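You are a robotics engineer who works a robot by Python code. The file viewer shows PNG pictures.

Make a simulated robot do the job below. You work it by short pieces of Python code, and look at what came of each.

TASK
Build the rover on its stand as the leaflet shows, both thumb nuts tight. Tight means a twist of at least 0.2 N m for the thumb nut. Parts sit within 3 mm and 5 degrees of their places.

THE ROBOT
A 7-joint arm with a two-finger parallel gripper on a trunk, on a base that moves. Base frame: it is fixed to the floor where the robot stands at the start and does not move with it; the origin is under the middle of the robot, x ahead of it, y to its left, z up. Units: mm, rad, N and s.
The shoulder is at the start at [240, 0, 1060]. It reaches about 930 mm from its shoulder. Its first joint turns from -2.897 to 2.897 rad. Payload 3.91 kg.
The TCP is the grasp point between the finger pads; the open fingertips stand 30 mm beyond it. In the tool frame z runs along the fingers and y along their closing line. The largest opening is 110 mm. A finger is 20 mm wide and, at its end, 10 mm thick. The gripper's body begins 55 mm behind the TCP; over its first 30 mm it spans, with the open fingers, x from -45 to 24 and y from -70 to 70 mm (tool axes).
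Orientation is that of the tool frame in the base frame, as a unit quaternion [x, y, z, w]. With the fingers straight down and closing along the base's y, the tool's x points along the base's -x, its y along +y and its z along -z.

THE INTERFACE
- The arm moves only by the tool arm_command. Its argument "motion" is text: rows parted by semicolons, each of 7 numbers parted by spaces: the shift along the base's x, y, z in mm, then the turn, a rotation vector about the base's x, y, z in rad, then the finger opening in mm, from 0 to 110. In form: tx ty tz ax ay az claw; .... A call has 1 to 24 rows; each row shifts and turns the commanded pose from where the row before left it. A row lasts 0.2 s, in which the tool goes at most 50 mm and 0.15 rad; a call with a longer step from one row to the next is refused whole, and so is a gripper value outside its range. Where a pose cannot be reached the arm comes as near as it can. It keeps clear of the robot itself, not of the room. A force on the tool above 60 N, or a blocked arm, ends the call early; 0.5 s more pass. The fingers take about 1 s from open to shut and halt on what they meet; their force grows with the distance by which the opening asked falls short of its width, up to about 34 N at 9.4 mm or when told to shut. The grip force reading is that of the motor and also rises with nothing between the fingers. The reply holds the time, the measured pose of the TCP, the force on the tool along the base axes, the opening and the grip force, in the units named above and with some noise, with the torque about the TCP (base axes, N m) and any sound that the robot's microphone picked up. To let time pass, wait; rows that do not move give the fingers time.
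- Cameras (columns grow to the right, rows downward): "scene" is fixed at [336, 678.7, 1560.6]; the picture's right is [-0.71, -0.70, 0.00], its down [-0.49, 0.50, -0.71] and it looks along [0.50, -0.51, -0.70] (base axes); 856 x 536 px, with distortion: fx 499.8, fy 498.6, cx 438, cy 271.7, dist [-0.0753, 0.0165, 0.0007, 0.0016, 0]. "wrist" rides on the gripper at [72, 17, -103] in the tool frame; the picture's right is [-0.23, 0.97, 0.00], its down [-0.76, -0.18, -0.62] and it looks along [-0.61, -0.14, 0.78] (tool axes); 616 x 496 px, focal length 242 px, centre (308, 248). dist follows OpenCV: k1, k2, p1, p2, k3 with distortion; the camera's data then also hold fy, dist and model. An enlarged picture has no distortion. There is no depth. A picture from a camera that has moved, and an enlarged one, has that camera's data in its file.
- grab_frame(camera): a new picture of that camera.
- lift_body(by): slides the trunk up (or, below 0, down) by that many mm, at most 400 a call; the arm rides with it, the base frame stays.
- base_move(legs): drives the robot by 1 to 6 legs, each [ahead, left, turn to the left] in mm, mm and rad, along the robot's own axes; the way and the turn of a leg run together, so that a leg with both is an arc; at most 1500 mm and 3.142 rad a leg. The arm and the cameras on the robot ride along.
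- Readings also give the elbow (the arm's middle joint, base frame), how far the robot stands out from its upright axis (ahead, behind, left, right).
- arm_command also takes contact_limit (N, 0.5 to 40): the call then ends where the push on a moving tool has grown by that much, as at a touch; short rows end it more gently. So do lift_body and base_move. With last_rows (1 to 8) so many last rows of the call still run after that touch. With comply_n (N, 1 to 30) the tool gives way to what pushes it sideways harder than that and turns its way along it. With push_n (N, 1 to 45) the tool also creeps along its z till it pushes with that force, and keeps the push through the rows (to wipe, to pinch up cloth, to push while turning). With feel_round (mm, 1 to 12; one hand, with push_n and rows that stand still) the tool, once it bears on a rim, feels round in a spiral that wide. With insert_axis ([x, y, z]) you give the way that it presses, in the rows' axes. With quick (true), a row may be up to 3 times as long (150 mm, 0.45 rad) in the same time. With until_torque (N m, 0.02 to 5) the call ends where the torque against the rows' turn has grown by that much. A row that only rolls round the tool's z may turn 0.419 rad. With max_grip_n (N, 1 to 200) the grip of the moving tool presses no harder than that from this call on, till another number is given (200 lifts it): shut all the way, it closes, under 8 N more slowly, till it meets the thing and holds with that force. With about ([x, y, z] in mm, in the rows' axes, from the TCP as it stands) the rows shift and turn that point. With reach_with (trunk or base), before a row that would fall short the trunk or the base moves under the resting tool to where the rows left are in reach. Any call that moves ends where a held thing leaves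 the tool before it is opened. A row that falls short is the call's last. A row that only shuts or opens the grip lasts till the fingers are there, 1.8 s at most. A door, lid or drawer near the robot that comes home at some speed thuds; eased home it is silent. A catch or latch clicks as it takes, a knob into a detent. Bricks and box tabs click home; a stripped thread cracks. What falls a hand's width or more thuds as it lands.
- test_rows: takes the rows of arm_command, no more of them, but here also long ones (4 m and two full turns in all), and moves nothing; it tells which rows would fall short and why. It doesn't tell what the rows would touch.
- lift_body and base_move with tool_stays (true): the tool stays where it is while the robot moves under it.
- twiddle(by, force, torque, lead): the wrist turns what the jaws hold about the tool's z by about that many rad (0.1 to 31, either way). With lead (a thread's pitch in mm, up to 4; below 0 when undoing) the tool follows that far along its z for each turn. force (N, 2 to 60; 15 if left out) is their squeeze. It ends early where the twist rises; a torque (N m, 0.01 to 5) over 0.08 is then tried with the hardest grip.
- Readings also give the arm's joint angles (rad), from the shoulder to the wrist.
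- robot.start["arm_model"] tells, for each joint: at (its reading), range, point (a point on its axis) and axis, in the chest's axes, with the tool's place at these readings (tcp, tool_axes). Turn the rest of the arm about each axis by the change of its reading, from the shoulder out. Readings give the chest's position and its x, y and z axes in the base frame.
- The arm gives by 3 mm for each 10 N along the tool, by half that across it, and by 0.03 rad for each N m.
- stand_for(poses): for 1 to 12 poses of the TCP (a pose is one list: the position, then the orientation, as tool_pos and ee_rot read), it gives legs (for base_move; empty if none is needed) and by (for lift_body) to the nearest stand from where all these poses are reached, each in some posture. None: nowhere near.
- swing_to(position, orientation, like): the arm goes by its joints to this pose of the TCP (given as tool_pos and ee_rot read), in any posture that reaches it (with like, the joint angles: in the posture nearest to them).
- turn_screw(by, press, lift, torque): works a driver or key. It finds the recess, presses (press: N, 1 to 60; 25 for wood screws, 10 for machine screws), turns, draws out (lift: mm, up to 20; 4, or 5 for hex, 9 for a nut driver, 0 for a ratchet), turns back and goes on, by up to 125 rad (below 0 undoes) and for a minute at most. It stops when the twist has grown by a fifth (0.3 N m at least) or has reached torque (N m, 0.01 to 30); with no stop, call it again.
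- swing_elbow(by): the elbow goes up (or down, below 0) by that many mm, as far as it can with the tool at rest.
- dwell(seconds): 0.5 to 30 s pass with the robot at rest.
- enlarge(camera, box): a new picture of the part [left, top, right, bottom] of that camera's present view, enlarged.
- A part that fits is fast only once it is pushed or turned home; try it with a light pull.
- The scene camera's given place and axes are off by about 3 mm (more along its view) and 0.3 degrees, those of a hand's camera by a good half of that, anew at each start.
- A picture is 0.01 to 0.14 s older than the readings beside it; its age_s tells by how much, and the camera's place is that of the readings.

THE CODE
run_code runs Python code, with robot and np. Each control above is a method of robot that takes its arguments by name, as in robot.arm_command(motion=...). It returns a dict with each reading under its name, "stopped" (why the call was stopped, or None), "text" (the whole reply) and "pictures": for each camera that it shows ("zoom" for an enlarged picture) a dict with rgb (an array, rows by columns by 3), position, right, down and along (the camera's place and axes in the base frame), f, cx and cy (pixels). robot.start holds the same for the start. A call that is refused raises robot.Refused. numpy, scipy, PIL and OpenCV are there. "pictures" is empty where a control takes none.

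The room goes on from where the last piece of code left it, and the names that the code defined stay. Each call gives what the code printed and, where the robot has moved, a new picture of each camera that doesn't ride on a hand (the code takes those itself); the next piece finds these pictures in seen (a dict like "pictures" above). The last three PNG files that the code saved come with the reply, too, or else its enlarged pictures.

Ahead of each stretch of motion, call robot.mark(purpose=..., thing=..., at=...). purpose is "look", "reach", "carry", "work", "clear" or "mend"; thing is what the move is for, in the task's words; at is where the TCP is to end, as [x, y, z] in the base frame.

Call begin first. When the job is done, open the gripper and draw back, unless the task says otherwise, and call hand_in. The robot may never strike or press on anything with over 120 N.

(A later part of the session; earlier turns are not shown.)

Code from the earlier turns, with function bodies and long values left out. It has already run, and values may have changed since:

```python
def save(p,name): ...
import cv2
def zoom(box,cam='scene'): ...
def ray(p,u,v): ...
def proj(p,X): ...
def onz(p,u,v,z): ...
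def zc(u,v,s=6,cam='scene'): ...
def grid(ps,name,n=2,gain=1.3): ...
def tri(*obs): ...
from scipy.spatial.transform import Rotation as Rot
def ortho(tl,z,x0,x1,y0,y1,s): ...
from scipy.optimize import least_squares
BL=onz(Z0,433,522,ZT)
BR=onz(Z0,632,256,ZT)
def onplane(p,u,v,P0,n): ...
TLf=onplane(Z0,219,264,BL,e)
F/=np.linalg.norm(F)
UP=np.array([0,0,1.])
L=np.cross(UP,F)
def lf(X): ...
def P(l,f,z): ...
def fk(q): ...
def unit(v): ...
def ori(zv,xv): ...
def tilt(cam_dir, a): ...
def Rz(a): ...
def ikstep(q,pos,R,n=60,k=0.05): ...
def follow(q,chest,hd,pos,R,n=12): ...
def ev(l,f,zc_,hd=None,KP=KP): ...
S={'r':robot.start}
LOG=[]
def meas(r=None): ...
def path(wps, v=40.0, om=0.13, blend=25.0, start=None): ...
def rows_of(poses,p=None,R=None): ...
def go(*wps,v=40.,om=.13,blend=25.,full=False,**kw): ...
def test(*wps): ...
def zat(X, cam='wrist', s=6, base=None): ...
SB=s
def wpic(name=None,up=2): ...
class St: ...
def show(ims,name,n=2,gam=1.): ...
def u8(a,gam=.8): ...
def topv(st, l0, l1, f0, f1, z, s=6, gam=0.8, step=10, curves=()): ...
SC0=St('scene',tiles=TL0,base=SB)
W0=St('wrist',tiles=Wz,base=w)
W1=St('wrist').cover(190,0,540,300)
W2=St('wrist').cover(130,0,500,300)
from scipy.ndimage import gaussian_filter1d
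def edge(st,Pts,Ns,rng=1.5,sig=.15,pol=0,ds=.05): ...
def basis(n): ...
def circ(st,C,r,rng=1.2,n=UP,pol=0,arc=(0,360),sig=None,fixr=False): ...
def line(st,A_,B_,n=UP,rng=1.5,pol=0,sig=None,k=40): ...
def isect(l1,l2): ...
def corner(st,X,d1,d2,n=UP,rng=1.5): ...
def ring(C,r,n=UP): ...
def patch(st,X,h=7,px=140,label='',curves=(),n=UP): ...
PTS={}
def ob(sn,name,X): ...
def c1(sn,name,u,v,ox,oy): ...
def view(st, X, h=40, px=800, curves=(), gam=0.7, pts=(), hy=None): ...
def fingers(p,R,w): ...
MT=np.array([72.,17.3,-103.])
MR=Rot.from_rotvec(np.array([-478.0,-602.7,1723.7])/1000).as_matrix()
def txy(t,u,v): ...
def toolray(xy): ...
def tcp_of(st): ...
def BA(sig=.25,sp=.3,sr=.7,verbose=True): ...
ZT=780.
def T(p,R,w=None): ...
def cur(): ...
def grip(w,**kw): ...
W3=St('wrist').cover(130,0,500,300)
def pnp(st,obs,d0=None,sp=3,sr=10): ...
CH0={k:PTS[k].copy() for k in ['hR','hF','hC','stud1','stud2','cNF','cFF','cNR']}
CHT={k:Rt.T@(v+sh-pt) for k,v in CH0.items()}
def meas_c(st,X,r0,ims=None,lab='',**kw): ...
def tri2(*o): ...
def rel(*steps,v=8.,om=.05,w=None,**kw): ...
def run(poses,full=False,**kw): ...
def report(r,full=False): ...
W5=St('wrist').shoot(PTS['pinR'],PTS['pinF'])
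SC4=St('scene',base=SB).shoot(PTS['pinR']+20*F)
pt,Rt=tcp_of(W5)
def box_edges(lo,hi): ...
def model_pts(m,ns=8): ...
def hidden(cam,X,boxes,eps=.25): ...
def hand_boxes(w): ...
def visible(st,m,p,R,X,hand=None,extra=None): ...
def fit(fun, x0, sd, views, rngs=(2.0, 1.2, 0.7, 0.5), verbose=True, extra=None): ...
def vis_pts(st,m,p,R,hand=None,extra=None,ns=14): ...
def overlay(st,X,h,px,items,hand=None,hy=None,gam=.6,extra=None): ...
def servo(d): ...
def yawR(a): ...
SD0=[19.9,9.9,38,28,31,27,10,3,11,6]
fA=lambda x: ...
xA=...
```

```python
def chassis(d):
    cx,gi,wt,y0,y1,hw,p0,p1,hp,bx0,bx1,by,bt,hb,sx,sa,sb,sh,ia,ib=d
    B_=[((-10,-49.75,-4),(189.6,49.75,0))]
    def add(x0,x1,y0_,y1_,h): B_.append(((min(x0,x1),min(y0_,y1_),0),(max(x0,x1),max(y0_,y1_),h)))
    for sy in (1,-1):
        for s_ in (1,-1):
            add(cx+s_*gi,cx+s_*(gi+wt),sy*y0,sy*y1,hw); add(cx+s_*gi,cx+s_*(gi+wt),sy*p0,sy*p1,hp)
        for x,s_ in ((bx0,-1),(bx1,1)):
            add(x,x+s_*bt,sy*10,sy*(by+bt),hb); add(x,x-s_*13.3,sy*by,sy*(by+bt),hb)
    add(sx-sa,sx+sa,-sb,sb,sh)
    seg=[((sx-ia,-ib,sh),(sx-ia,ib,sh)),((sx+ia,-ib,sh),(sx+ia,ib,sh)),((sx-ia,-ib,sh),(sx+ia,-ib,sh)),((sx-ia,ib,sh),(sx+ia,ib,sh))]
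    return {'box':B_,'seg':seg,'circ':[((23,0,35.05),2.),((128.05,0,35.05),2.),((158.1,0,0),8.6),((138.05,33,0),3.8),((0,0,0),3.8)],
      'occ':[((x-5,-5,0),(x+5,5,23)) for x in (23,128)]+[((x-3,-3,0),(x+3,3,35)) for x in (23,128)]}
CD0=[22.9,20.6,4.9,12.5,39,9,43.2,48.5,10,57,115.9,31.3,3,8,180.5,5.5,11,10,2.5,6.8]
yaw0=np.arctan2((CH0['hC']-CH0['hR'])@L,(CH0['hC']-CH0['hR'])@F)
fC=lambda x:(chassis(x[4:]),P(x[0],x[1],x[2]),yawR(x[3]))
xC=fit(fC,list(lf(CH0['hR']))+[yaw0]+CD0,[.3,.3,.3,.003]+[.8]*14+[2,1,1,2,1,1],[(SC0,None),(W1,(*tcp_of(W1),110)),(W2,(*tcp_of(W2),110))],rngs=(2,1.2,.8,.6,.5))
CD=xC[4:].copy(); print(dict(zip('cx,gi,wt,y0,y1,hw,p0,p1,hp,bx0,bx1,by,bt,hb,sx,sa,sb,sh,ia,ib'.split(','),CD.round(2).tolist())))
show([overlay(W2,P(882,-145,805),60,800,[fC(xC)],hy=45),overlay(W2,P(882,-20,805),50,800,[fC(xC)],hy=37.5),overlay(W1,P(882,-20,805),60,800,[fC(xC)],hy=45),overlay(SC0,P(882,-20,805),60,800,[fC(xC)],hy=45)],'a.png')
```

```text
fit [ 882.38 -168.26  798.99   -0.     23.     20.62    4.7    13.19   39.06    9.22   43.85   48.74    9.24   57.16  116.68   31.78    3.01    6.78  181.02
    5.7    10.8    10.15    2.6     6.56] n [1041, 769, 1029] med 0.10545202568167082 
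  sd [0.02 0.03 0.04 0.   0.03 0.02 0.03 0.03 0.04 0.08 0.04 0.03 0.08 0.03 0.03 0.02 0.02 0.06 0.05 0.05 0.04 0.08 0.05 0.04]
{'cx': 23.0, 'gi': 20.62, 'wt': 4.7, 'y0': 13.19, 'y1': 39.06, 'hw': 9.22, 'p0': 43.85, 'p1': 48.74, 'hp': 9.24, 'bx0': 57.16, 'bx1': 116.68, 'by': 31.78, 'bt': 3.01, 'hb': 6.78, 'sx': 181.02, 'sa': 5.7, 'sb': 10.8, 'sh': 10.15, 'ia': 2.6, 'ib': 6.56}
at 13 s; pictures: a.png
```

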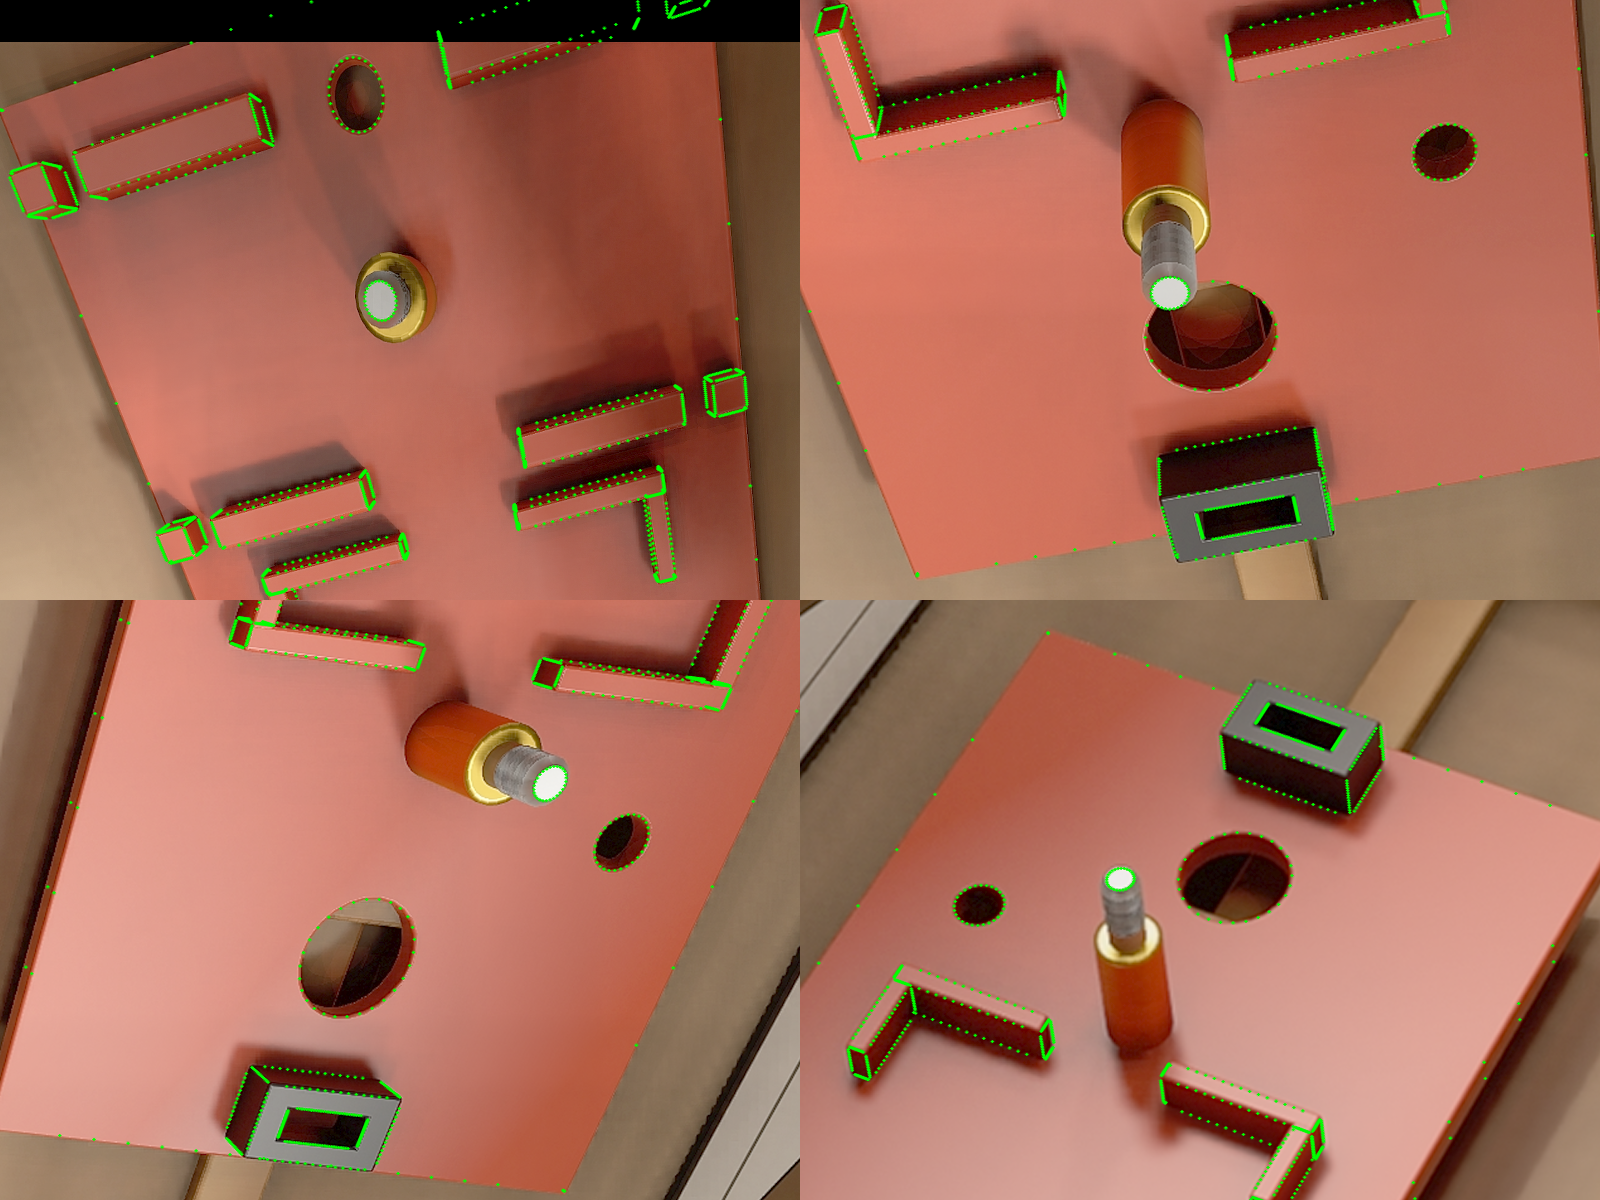

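```python
CM=chassis(CD); SDm=[19.9,9.85,37.8,28,31.05,26.9,9.7,2.8,10.8,5.8]; SM=servo(SDm)
CHp=PTS['pinR'].copy(); CHp[2]=807.9; CHR=yawR(-.0045)
def hand_pts(w):
    out=[]
    for lo,hi in hand_boxes(w)[:4]+[((-45,-71,-85),(25,71,-55)),((-55,-62,-135),(32,62,-85)),((-14,-w/2-24,-66),(14,w/2+24,-44.)),((-42,-42,-245),(42,42,-135))][:2]+[((-14,w/2,-66),(14,w/2+24,-44)),((-14,-w/2-24,-66),(14,-w/2,-44)),((-45,-45,-245),(45,45,-135))]:
        g=np.stack(np.meshgrid(*[np.linspace(lo[i],hi[i],int((hi[i]-lo[i])/2.5)+2) for i in range(3)]),-1).reshape(-1,3)
        out.append(g[((g<=np.array(lo)+1e-6)|(g>=np.array(hi)-1e-6)).any(1)])
    c=np.stack(np.meshgrid(*[np.linspace(-1,1,9)]*3),-1).reshape(-1,3)*[17,17,15]+[0,0,-15]
    out.append(MT+c@MR.T)
    return np.vstack(out)
def bdist(X,m,p,R):
    Y=(X-p)@R; d=np.full(len(X),1e9)
    for lo,hi in m.get('box',[])+m.get('occ',[]):
        q=np.maximum(np.array(lo)-Y,Y-np.array(hi)); d=np.minimum(d,np.linalg.norm(np.maximum(q,0),axis=1)+np.minimum(q.max(1),0))
    return d
def blk(l0,l1,f0,f1,z0,z1): return ({'box':[((f0,l0,z0),(f1,l1,z1))]},np.zeros(3),yawR(0))
e_=unit(BR-BL);u_=unit(TLf-BL)
WORLD={'table':blk(605,1165,-205,880,740,780),'stand':blk(660,743,16,171,780,804),'tabs':blk(643,759,74,113,780,784.5),'chassis':(CM,CHp,CHR),
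'nutA':blk(635,661,-43,-18,780,795),'nutB':blk(712,738,-64,-39,780,795),'wheelN':blk(620,678,-180,-120,780,792),'wheelF':blk(1050,1110,-195,-130,780,792),
'deck':blk(836,926,68,212,780,806),'rails':blk(835,930,-185,70,780,795),'holder':blk(660,700,278,392,780,800),'sensor':blk(655,703,370,392,800,830),
'leaf':({'box':[((0,0,-4),(424,302,0))]},BL-[4,1,1],np.column_stack([e_,u_,np.cross(e_,u_)])),'leafbase':blk(965,1150,-97,330,780,784),'wall':blk(1170,1300,-600,1000,0,2000)}
def clear(p,R,w,skip=(),top=4,extra=None):
    Y=hand_pts(w); X=p+Y@R.T; o=[]
    for k,v in WORLD.items():
        if k in skip: continue
        d=bdist(X,*v); i=d.argmin(); o.append((round(float(d[i]),1),k,Y[i].round().tolist()))
    return sorted(o)[:top]
def servo_grasp(al,sn,camup_pick,nc=-4.,tc=30.5):
    # tool pose in the servo's frame; sn=+1: +y face ends up on top
    a=np.radians(al);n=np.array([0,sn,0.]);t=np.array([0,0,1.]);z=-(np.cos(a)*t+np.sin(a)*n);s=np.cos(a)*n-np.sin(a)*t
    tip=tc*t+nc*n+9.5*s; return tip-30*z,ori(z,-s if camup_pick else s)
def servo_goal(side):
    # side=+1 left, -1 right ; pose of the servo's frame in the world
    u=-CHR[:,0];t=side*CHR[:,1];R=np.column_stack([u,np.cross(t,u),t])
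    return CHp+CHR@np.array([23,side*(41.45-29.5),10.]),R
_,pA,RA=fA(xA); gp,gR=servo_grasp(54,1,False)
pickA=(pA+RA@gp,RA@gR); pL,RL=servo_goal(1); placeA=(pL+RL@gp,RL@gR)
print(lf(pickA[0]),lf(placeA[0]))
print(clear(*pickA,64)); print(clear(*placeA,54)); print(clear(*placeA,62))
p0,R0_=cur()
wp=[T(p0+[0,0,65],R0_,110),T(pickA[0]+[0,0,70],pickA[1],64),T(*pickA,64),T(pickA[0]+[0,0,70],pickA[1],54),T(placeA[0]+[0,0,60],placeA[1],54),T(*placeA,54)]
test(*wp)
```

```text
[748.79 -35.21 820.45] [754.01  49.47 843.75]
[(3.8, 'stand', [13.0, -48.0, 8.0]), (3.9, 'chassis', [11.0, -48.0, 8.0]), (14.0, 'table', [10.0, 32.0, 30.0]), (16.4, 'nutB', [13.0, 32.0, 3.0])]
[(1.7, 'chassis', [-10.0, -27.0, 28.0]), (9.0, 'stand', [-10.0, -37.0, 30.0]), (28.4, 'tabs', [-10.0, -37.0, 30.0]), (32.9, 'table', [-10.0, 27.0, 30.0])]
[(3.4, 'chassis', [-4.0, -41.0, 30.0]), (9.0, 'stand', [-10.0, -41.0, 30.0]), (28.4, 'tabs', [-10.0, -41.0, 30.0]), (32.9, 'table', [-10.0, 31.0, 30.0])]
every row is in reach
at 13 s; pictures: scene
```

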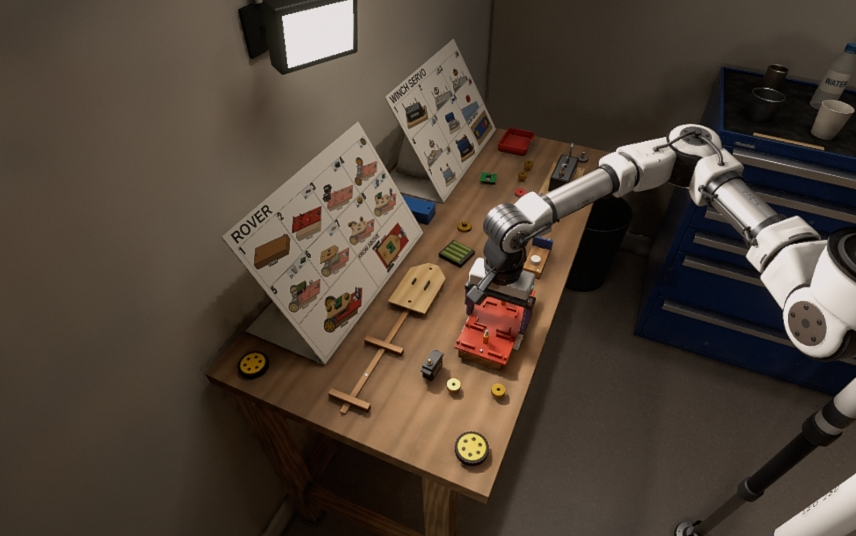

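```python
def chk(wps,skip=(),v=35,start=None,held=None):
    best=(99,);
    for p,R,w in path(list(wps),v=v/2,om=.065,start=start):
        c=clear(p+S['off'],R,w,skip,1)[0]
        if c[0]<best[0]: best=(*c,lf(p).round().tolist())
    print('min clearance',best)
WORLD['servoA']=(SM,pA,RA)
S['off']=np.array([.3,-.3,.5]); S['roff']=np.array([1.,-3,-3.5])/1000
p0,R0_=cur()
wp=[T(p0+[0,0,62],R0_,110),T(pickA[0]+[0,0,75],Rot.from_matrix([R0_,pickA[1]]).mean([.15,.85]).as_matrix(),70),T(pickA[0]+[0,0,45],pickA[1],62),T(pickA[0]+[0,0,22],pickA[1],62)]
chk(wp,start=(S['cp'],S['cR'],110))
robot.mark(purpose='clear',thing='chassis',at=list(p0+[0,0,62]))
grip(110)
robot.mark(purpose='reach',thing='servo',at=list(pickA[0]))
go(*wp,v=35)
def stations(*Xs,wcover=None):
    w_=St('wrist'); w_.cover(*wcover) if wcover else w_.around(list(Xs),m=14); s_=St('scene',base=SB).around(list(Xs),m=14)
    pt,Rt=tcp_of(w_); print('cam tcp - cmd',lf(pt-S['cp']),1000*Rot.from_matrix(Rt@S['cR'].T).as_rotvec()); return w_,s_,(pt,Rt,S['r']['width'])
def corners_of(m,p,R): return [p+R@np.array(c) for lo,hi in m['box'] for c in (lo,hi)]
W6,S6,h6=stations(*corners_of(SM,pA,RA),pA+[0,0,55]); wpic('w.png')
```

```text
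min clearance (4.7, 'chassis', [-10.0, 55.0, 30.0], [701.0, 114.0, 837.0])
t 13.9 lf [702.38 114.2  831.8 ] err lf [1.76 0.08 0.4 ] rerr [-0.56 -3.28 -3.77] 
 F(lf) [ 0.98 -0.59 -0.1 ] T [0.02 0.02 0.01] w 110.0 g 0.0 q [0.623, 1.684, -1.714, 1.888, -1.51, 1.4, -0.677] 
  {'mean force': [-0.34, -0.26, 0.31]} 
t 17.7 lf [749.9  -37.03 840.7 ] err lf [ 1.29 -1.43 -1.25] rerr [-1.88  3.69  3.92] 
 F(lf) [-0.08 -0.35 -0.2 ] T [-0.01 -0.    0.  ] w 61.8 g 0.1 q [0.223, 1.843, -2.019, 2.166, -2.569, 1.307, -1.117] 
  {} 
cam tcp - cmd [-0.35 -0.82 -1.06] [-2.63  3.07  3.05]
at 18 s; pictures: scene, w.png
```

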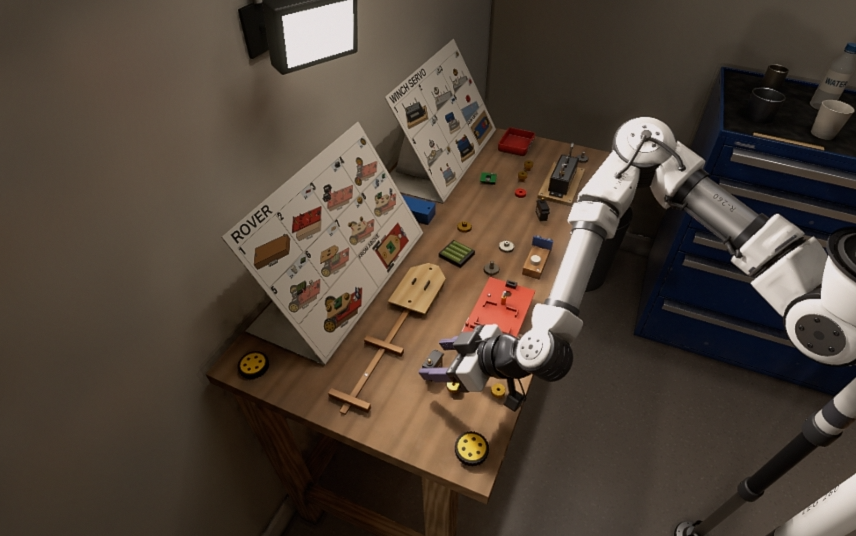

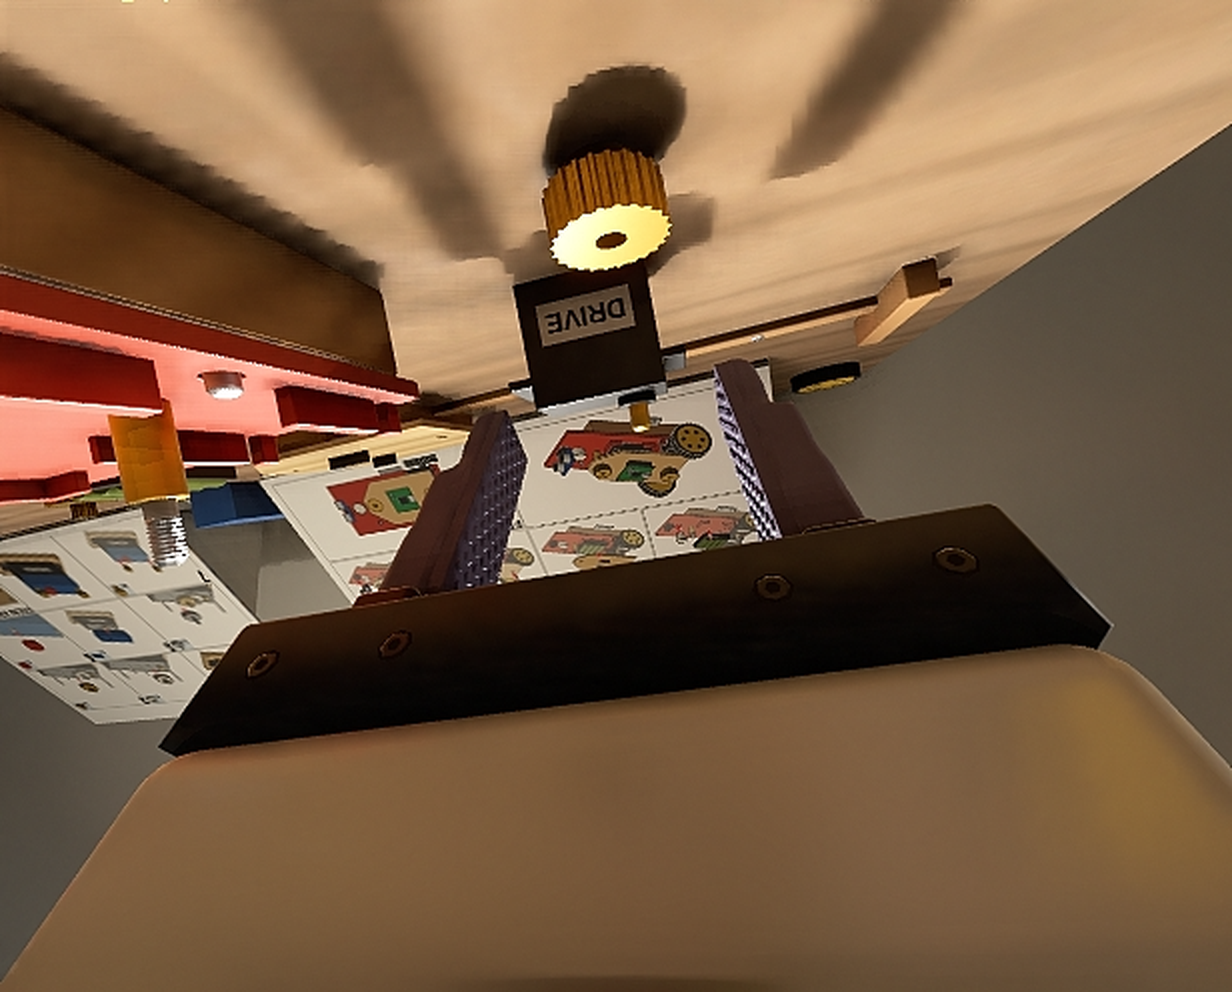

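```python
def fitm(fun,x0,sd,views,rngs=(2.,1.2,.7,.5),verbose=True,occ=()):
    # fun(x)->list of (model,p,R); may set station.d as a side effect; views: (station,hand)
    x0=np.array(x0,float);sd=np.array(sd,float);x=x0.copy()
    def allp(items):
        return np.vstack([p+(m['_X'] if '_X' in m else model_pts(m)[0])@R.T for m,p,R in items])
    for rg in rngs:
        items=fun(x);D_=[]; mp=[model_pts(m) for m,p,R in items]; Xa=allp(items); Ta=np.vstack([t@it[2].T for (X,t),it in zip(mp,items)])
        for st,hand in views:
            if hand is not None and st.cam=='wrist': hand=(*tcp_of(st),hand[2])
            v=np.concatenate([visible(st,*it,mp[j][0],hand,[o for k,o in enumerate(items) if k!=j]+list(occ)) for j,it in enumerate(items)])
            pz=(Xa-st.pose()[0])@st.pose()[1][:,2]; idx=np.where(v&(pz>20))[0]
            if len(idx)==0: continue
            Xw=Xa[idx]; xy=st.xy(Xw); t2=st.xy(Xw+.1*Ta[idx])-xy
            n=np.c_[-t2[:,1],t2[:,0]];n/=np.linalg.norm(n,axis=1,keepdims=True)+1e-12
            dist=np.median(pz[idx]); pxs=1/(st.base['f']*6); rr=max(rg/dist,2.5*pxs); t=np.arange(-rr-2*pxs,rr+2*pxs,pxs/2)
            I=np.sqrt(np.clip(st.samp_xy(xy[:,None,:]+n[:,None,:]*t[None,:,None]),0,255)); g=np.linalg.norm(gaussian_filter1d(I,2.4,axis=1,order=1,mode='nearest'),axis=2)
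            gw=g*np.exp(-.5*(t/rr)**2); gw[:,:3]=0;gw[:,-3:]=0; k=gw.argmax(1); i=np.arange(len(k)); ok=(g[i,k]>.04)&(g[i,k]>=g[i,k-1])&(g[i,k]>=g[i,np.minimum(k+1,len(t)-1)])&(I.sum(2).min(1)>0)
            D_.append((st,idx[ok],(xy+n*t[k][:,None])[ok],n[ok],dist,np.clip(g[i,k][ok]/.2,.3,1)))
        def f(z):
            Xa=allp(fun(x0+z*sd))
            return np.concatenate([((st.xy(Xa[idx])-q)*n).sum(1)*dist*w_/.25 for st,idx,q,n,dist,w_ in D_])
        fs=max(.7,rg*1.5)
        def g_(z):
            r=f(z); return np.r_[np.sign(r)*fs*np.sqrt(np.log1p((r/fs)**2))*.4,z]
        res=least_squares(g_,(x-x0)/sd); x=x0+res.x*sd
    fun(x)
    if verbose: print('fit',x,'n',[len(d[1]) for d in D_],'med %.2f'%(np.median(np.abs(f(res.x)))*.25),'\n  sd',np.sqrt(np.diag(np.linalg.pinv(res.jac.T@res.jac)))*sd)
    return x
for m in (CM,SM): m['_X']=model_pts(m)[0]
def locate(st,items,w,rngs=(2.5,1.5,.8,.5),occ=()):
    def fun(x): st.d=x.copy(); return items
    fitm(fun,np.zeros(6),[1.2]*3+[2.5]*3,[(st,(0,0,w))],rngs,occ=occ); pt,Rt=tcp_of(st)
    print('true tcp',lf(pt),'- cmd',lf(pt-st.cmd[0]),1000*Rot.from_matrix(Rt@st.cmd[1].T).as_rotvec()); return pt,Rt
def ov(st,X,h,px,items,w=None,hy=None,gam=.6,hand=None):
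    im=view(st,X,h,px,gam=gam,hy=hy); p,R=st.pose(); k=2*h/((X-p)@R[:,2])/px; c=st.xy(X)
    if hand is None and w is not None and st.cam=='wrist': hand=(*tcp_of(st),w)
    for j,it in enumerate(items):
        for q in (st.xy(vis_pts(st,*it,hand,[o for i,o in enumerate(items) if i!=j]))-c)/k+[im.shape[1]/2-.5,im.shape[0]/2-.5]:
            if abs(q).max()<5000: cv2.circle(im,tuple((q*16).astype(int).tolist()),16,[(0,255,0),(0,255,255),(255,0,255),(255,255,0)][j%4],-1,cv2.LINE_AA,4)
    return im
S6.around([CHp,CHp+CHR@[190,50,0],CHp+CHR@[190,-50,0],CHp+CHR@[0,50,0]]); W6.cover(0,130,240,300)
fC2=lambda x:[(CM,P(x[0],x[1],x[2]),yawR(x[3]))]
xC2=fitm(fC2,list(lf(CHp))+[-.0045],[.7,.7,.3,.005],[(S6,h6)],rngs=(1.2,.8,.5))
_,CHp,CHR=fC2(xC2)[0]; WORLD['chassis']=(CM,CHp,CHR)
pt,Rt=locate(W6,[(SM,pA,RA),(CM,CHp,CHR)],62)
show([ov(W6,pA+[0,0,28],45,800,[(SM,pA,RA)],62,hy=36),ov(W6,CHp+[0,0,8],40,800,[(CM,CHp,CHR)],62,hy=32),view(S6,pA+[0,0,40],50,800,fingers(pt,Rt,62),hy=40),ov(S6,CHp+90*F,90,800,[(CM,CHp,CHR)],hy=72)],'a.png')
```

```text
fit [701.76  27.24 808.07  -0.01] n [306] med 0.15 
  sd [0.24 0.26 0.27 0.  ]
fit [ 0.95 -0.17 -0.11 -0.02 -0.49  3.2 ] n [561] med 0.14 
  sd [0.23 0.19 0.18 1.35 1.37 0.9 ]
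true tcp [748.39 -37.34 840.88] - cmd [-0.23 -1.74 -1.07] [0.55 3.53 2.66]
at 18 s; pictures: a.png
```

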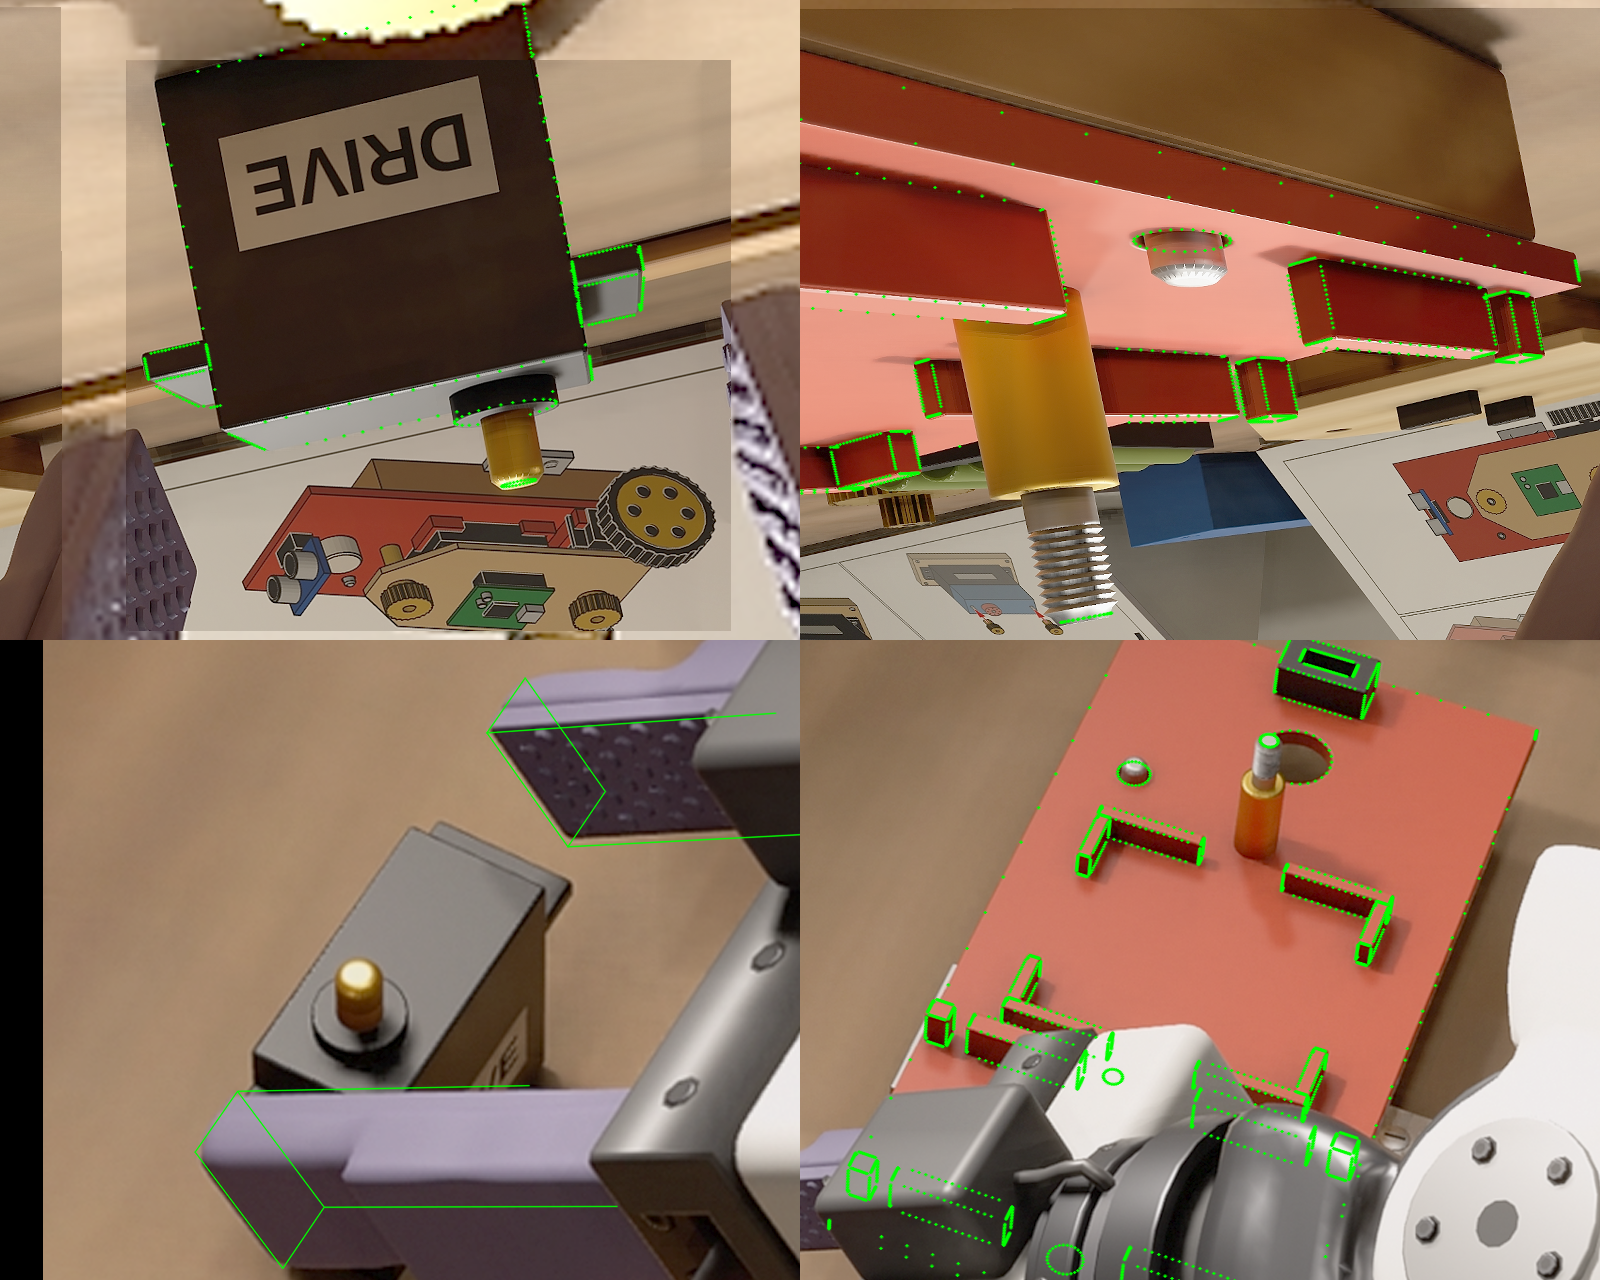

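```python
def setoff(pt,Rt):
    S['off']=pt-S['cp']; S['roff']=Rot.from_matrix(Rt@S['cR'].T).as_rotvec()
pt,Rt=locate(W6,[(SM,pA,RA)],62); setoff(pt,Rt)
go(T(pickA[0]+[0,0,10],pickA[1],62),T(*pickA,62),v=10,om=.05,blend=3)
W7,S7,h7=stations(*corners_of(SM,pA,RA),pA+[0,0,55])
pt,Rt=locate(W7,[(SM,pA,RA)],62); print('in servo frame',RA.T@(pt-pA),'want',gp)
show([ov(W7,pA+[0,0,28],45,800,[(SM,pA,RA)],62,hy=36),view(S7,pA+[0,0,30],50,800,fingers(pt,Rt,62),hy=40)],'a.png')
```

```text
fit [ 1.05 -0.18  0.31 -0.15  0.38  0.13] n [169] med 0.12 
  sd [0.37 0.38 0.5  2.35 2.33 2.22]
true tcp [748.84 -37.42 840.94] - cmd [ 0.22 -1.82 -1.01] [-2.49  2.87  3.4 ]
t 19.0 lf [751.04 -32.2  819.6 ] err lf [ 2.47  1.19 -1.86] rerr [-0.02  3.95 -2.57] 
 F(lf) [ 0.33 -0.3   0.2 ] T [-0.01 -0.    0.01] w 61.8 g 0.1 q [0.213, 1.803, -2.063, 2.15, -2.625, 1.318, -1.086] 
  {} 
cam tcp - cmd [-0.47  0.07 -2.02] [3.05 3.29 1.4 ]
fit [ 1.02  0.36  0.82 -0.28  0.68 -0.61] n [160] med 0.10 
  sd [0.37 0.36 0.52 2.34 2.37 2.22]
true tcp [749.12 -34.09 820.06] - cmd [ 0.56 -0.7  -1.4 ] [2.47 2.82 2.  ]
in servo frame [-1.08 25.4  40.06] want [ 0.   25.85 40.45]
at 19 s; pictures: scene, a.png
```

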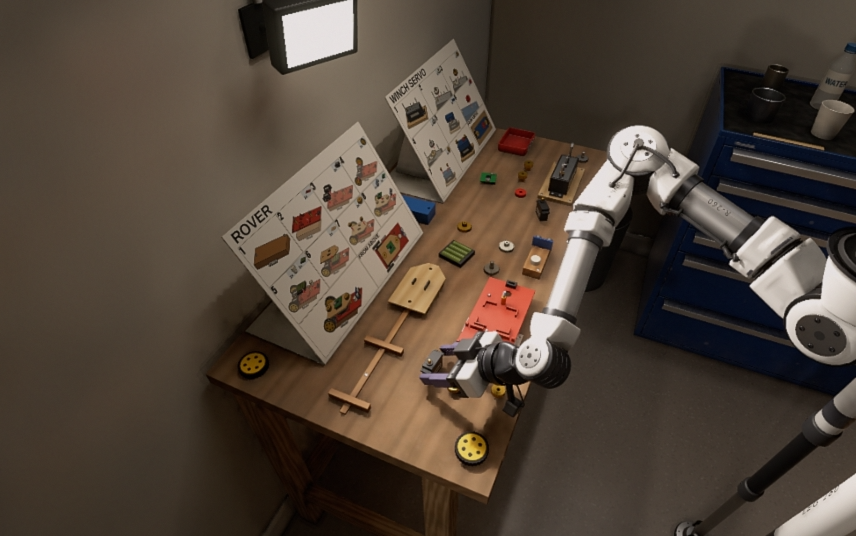

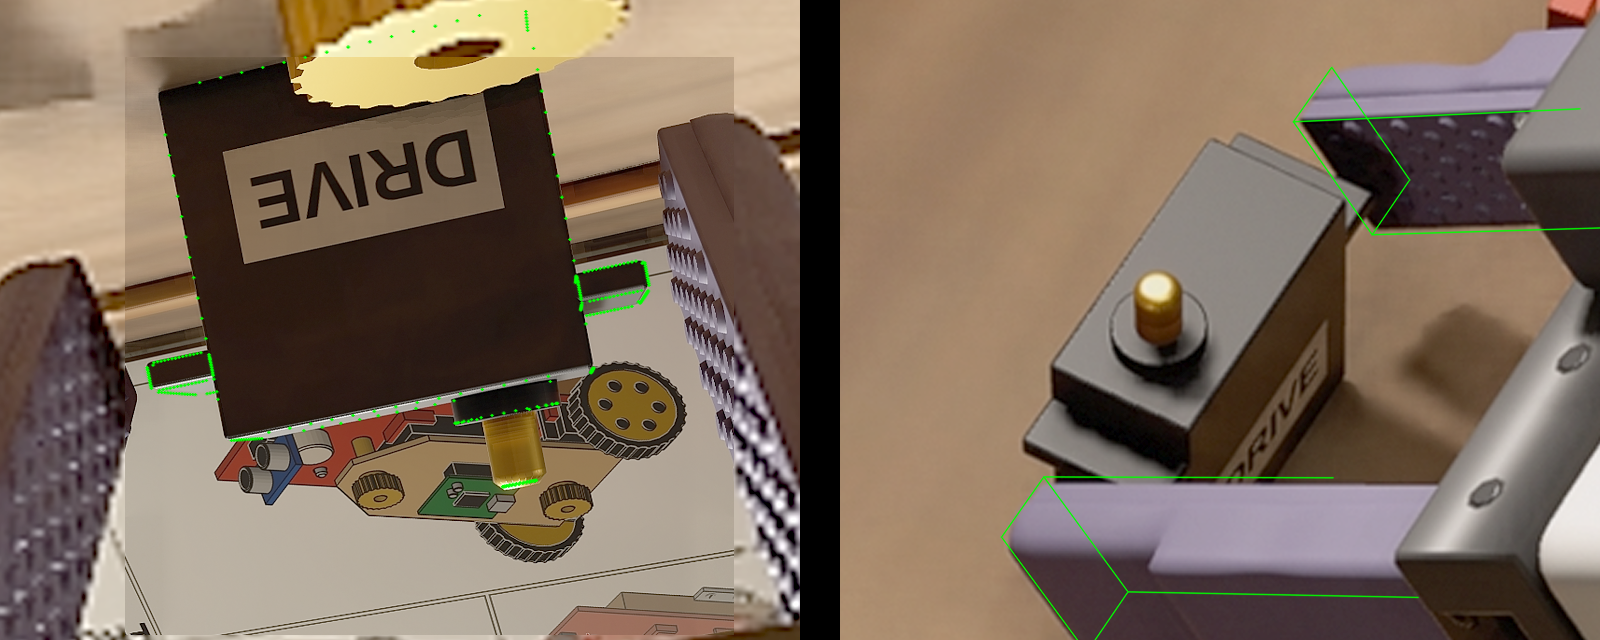

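```python
def shift_grip(d,w,**kw):
    d=np.asarray(d,float)
    r=robot.arm_command(motion='%.3f %.3f %.3f 0 0 0 %.1f; 0 0 0 0 0 0 %.1f'%(*d,S['w'],w),**kw); S['cp']=S['cp']+d; S['w']=w; return report(r)
shift_grip(RA@np.array([1.,0,0]),0,max_grip_n=22)
W8,S8,h8=stations(*corners_of(SM,pA,RA),pA+[0,0,55])
def inhand(st,m,p0,R0_,w,sd=(1.5,1.5,1.5,30,30,30),rngs=(2.,1.2,.7,.5),occ=()):
    # p0,R0_: guess of the part in the tool frame
    pt,Rt=tcp_of(st); fun=lambda x:[(m,pt+Rt@(p0+x[:3]),Rt@Rot.from_rotvec(x[3:]/1000).as_matrix()@R0_)]
    x=fitm(fun,np.zeros(6),sd,[(st,(0,0,w))],rngs,occ=occ); return p0+x[:3],Rot.from_rotvec(x[3:]/1000).as_matrix()@R0_
ihp,ihR=inhand(W8,SM,-gR.T@gp,gR.T,54)
pt,Rt=tcp_of(W8)
show([ov(W8,pA+[0,0,28],45,800,[(SM,pt+Rt@ihp,Rt@ihR)],54,hy=36),ov(S8,pA+[0,0,30],50,800,[(SM,pA,RA)],hy=40)],'a.png')
```

```text
t 20.3 lf [749.97 -34.97 820.5 ] err lf [ 1.29 -0.58 -0.96] rerr [-0.02  3.95 -2.57] 
 F(lf) [-0.26  1.51 -0.3 ] T [-0.01  0.01 -0.01] w 53.1 g 19.8 q [0.209, 1.801, -2.061, 2.149, -2.623, 1.319, -1.086] 
  {} 
cam tcp - cmd [ 0.21 -0.14 -2.47] [0.14 3.3  0.74]
fit [  0.43   0.28  -0.8  -16.51  -4.03  -9.76] n [140] med 0.08 
  sd [ 0.45  0.16  0.63 11.28 11.79  7.93]
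at 20 s; pictures: scene, a.png
```

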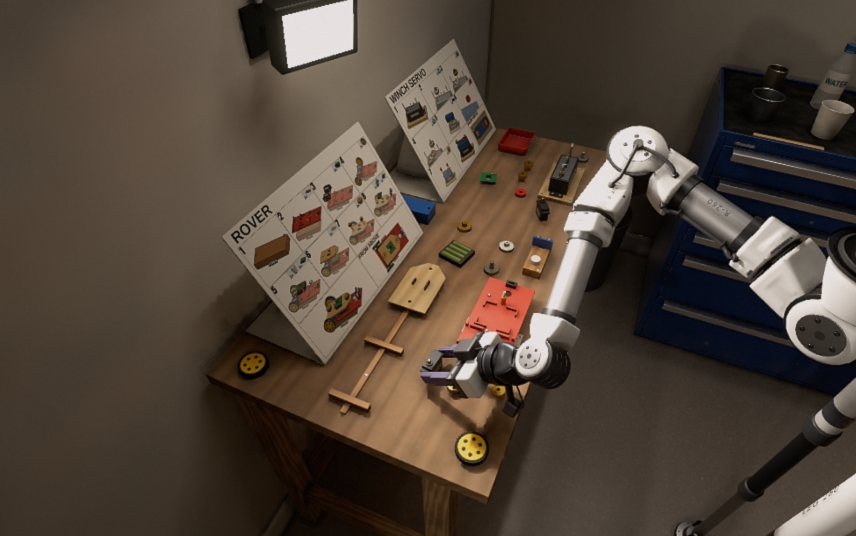

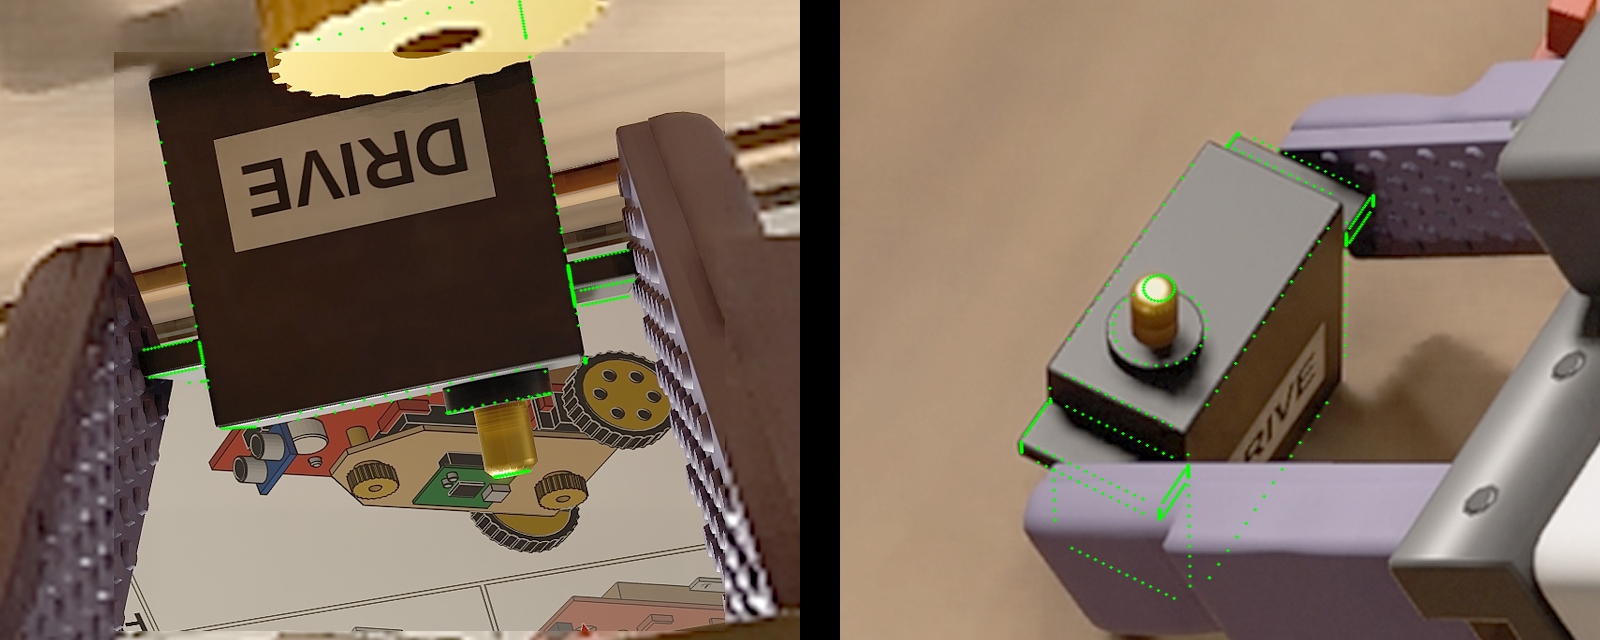

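```python
def still(n=1): return [(S['cp'].copy(),S['cR'].copy(),S['w'])]*n
def go(*wps,v=40.,om=.13,blend=25.,full=False,settle=0,**kw):
    ps=path(list(wps),v,om,blend); return run(ps+[ps[-1]]*settle,full,**kw)
def tool_for(p,R,ihp,ihR): Rt=R@ihR.T; return p-Rt@ihp,Rt
def mix(Ra,Rb,t): return Rot.from_rotvec(t*Rot.from_matrix(Rb@Ra.T).as_rotvec()).as_matrix()@Ra
del WORLD['servoA']
ihp0,ihR0=-gR.T@gp,gR.T
ihp,ihR=(ihp+ihp0)/2,mix(ihR0,ihR,.4)
pL,RL=servo_goal(1); pl=tool_for(pL,RL,ihp,ihR)
S['off']=P(.4,-.5,-1.); S['roff']=np.array([0,2.,0])/1000
p0,R0_=cur()
wp=[T(p0+[0,0,45],R0_,0),T(P(755,5,905),mix(R0_,pl[1],.55),0),T(pl[0]+[0,0,45]+5*L,pl[1],0),T(pl[0]+[0,0,15],pl[1],0)]
chk([(a,b,53) for a,b,c in wp],start=(S['cp'],S['cR'],53))
robot.mark(purpose='carry',thing='servo',at=list(pl[0]))
go(*wp,v=30,blend=15,settle=1)
pts=corners_of(SM,pL+[0,0,15],RL)+corners_of(SM,pL,RL)
W9,S9,h9=stations(*pts,wcover=(130,20,480,300)); wpic('w.png')
```

```text
min clearance (10.1, 'chassis', [-10.0, 26.0, 30.0], [754.0, 51.0, 859.0])
t 22.2 lf [753.5  -12.17 885.5 ] err lf [ 1.62  0.65 -2.34] rerr [ 10.11 -21.77  -0.6 ] 
 F(lf) [ 0.92 -0.72  1.  ] T [ 0.02  0.03 -0.04] w 36.4 g 0.0 q [0.353, 1.904, -1.784, 2.012, -1.878, 1.175, -1.646] 
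  {'stopped in row 8': 'the held thing left the tool; the commanded pose is now the measured one'} stopped in row 8: the held thing left the tool; the commanded pose is now the measured one
cam tcp - cmd [-0.97 -0.01 -0.25] [  8.92 -22.54  -2.11]
at 23 s; pictures: scene, w.png
```

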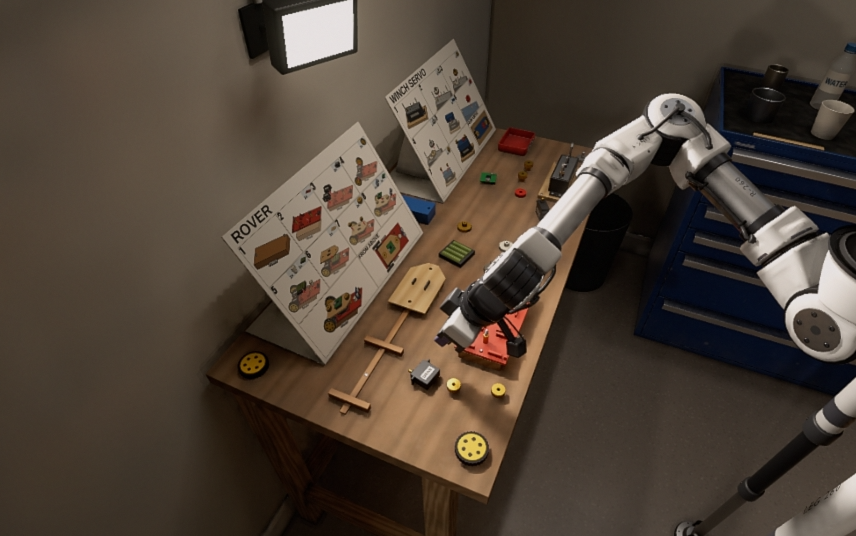

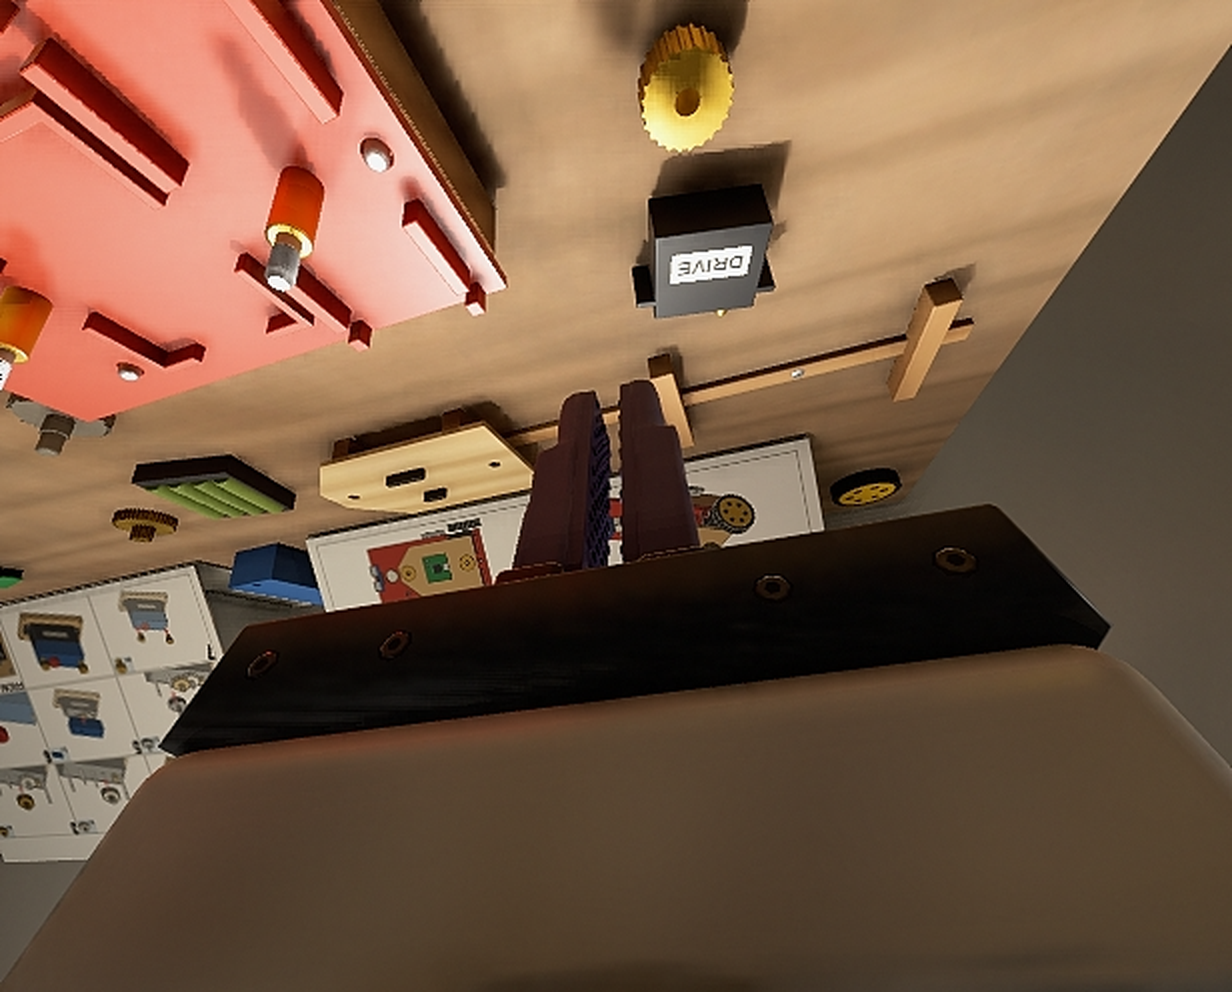

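```python
S['cp'],S['cR']=tcp_of(W9); S['off']=np.zeros(3); S['roff']=np.zeros(3); W9.cmd=(S['cp'].copy(),S['cR'].copy())
S9.shoot(P(780,-40,790)); S9.shoot(PTS['nutB'])
pt,Rt=locate(W9,[(CM,CHp,CHR)],8)
show([topv(st,735,830,-95,10,800,7,step=10) for st in (S9,W9)],'a.png')
print(lf(circ(S9,PTS['nutB'],3.3)[0]),lf(PTS['nutB']))
```

```text
fit [ 0.16 -1.55  1.44  2.04  0.66 -0.65] n [429] med 0.08 
  sd [0.26 0.33 0.23 1.83 1.35 1.44]
true tcp [751.62 -13.08 885.41] - cmd [ 0.7  -0.25 -2.19] [-0.49  1.92  1.04]
[724.95 -51.53 795.08] [724.81 -51.5  795.08]
at 23 s; pictures: a.png
```

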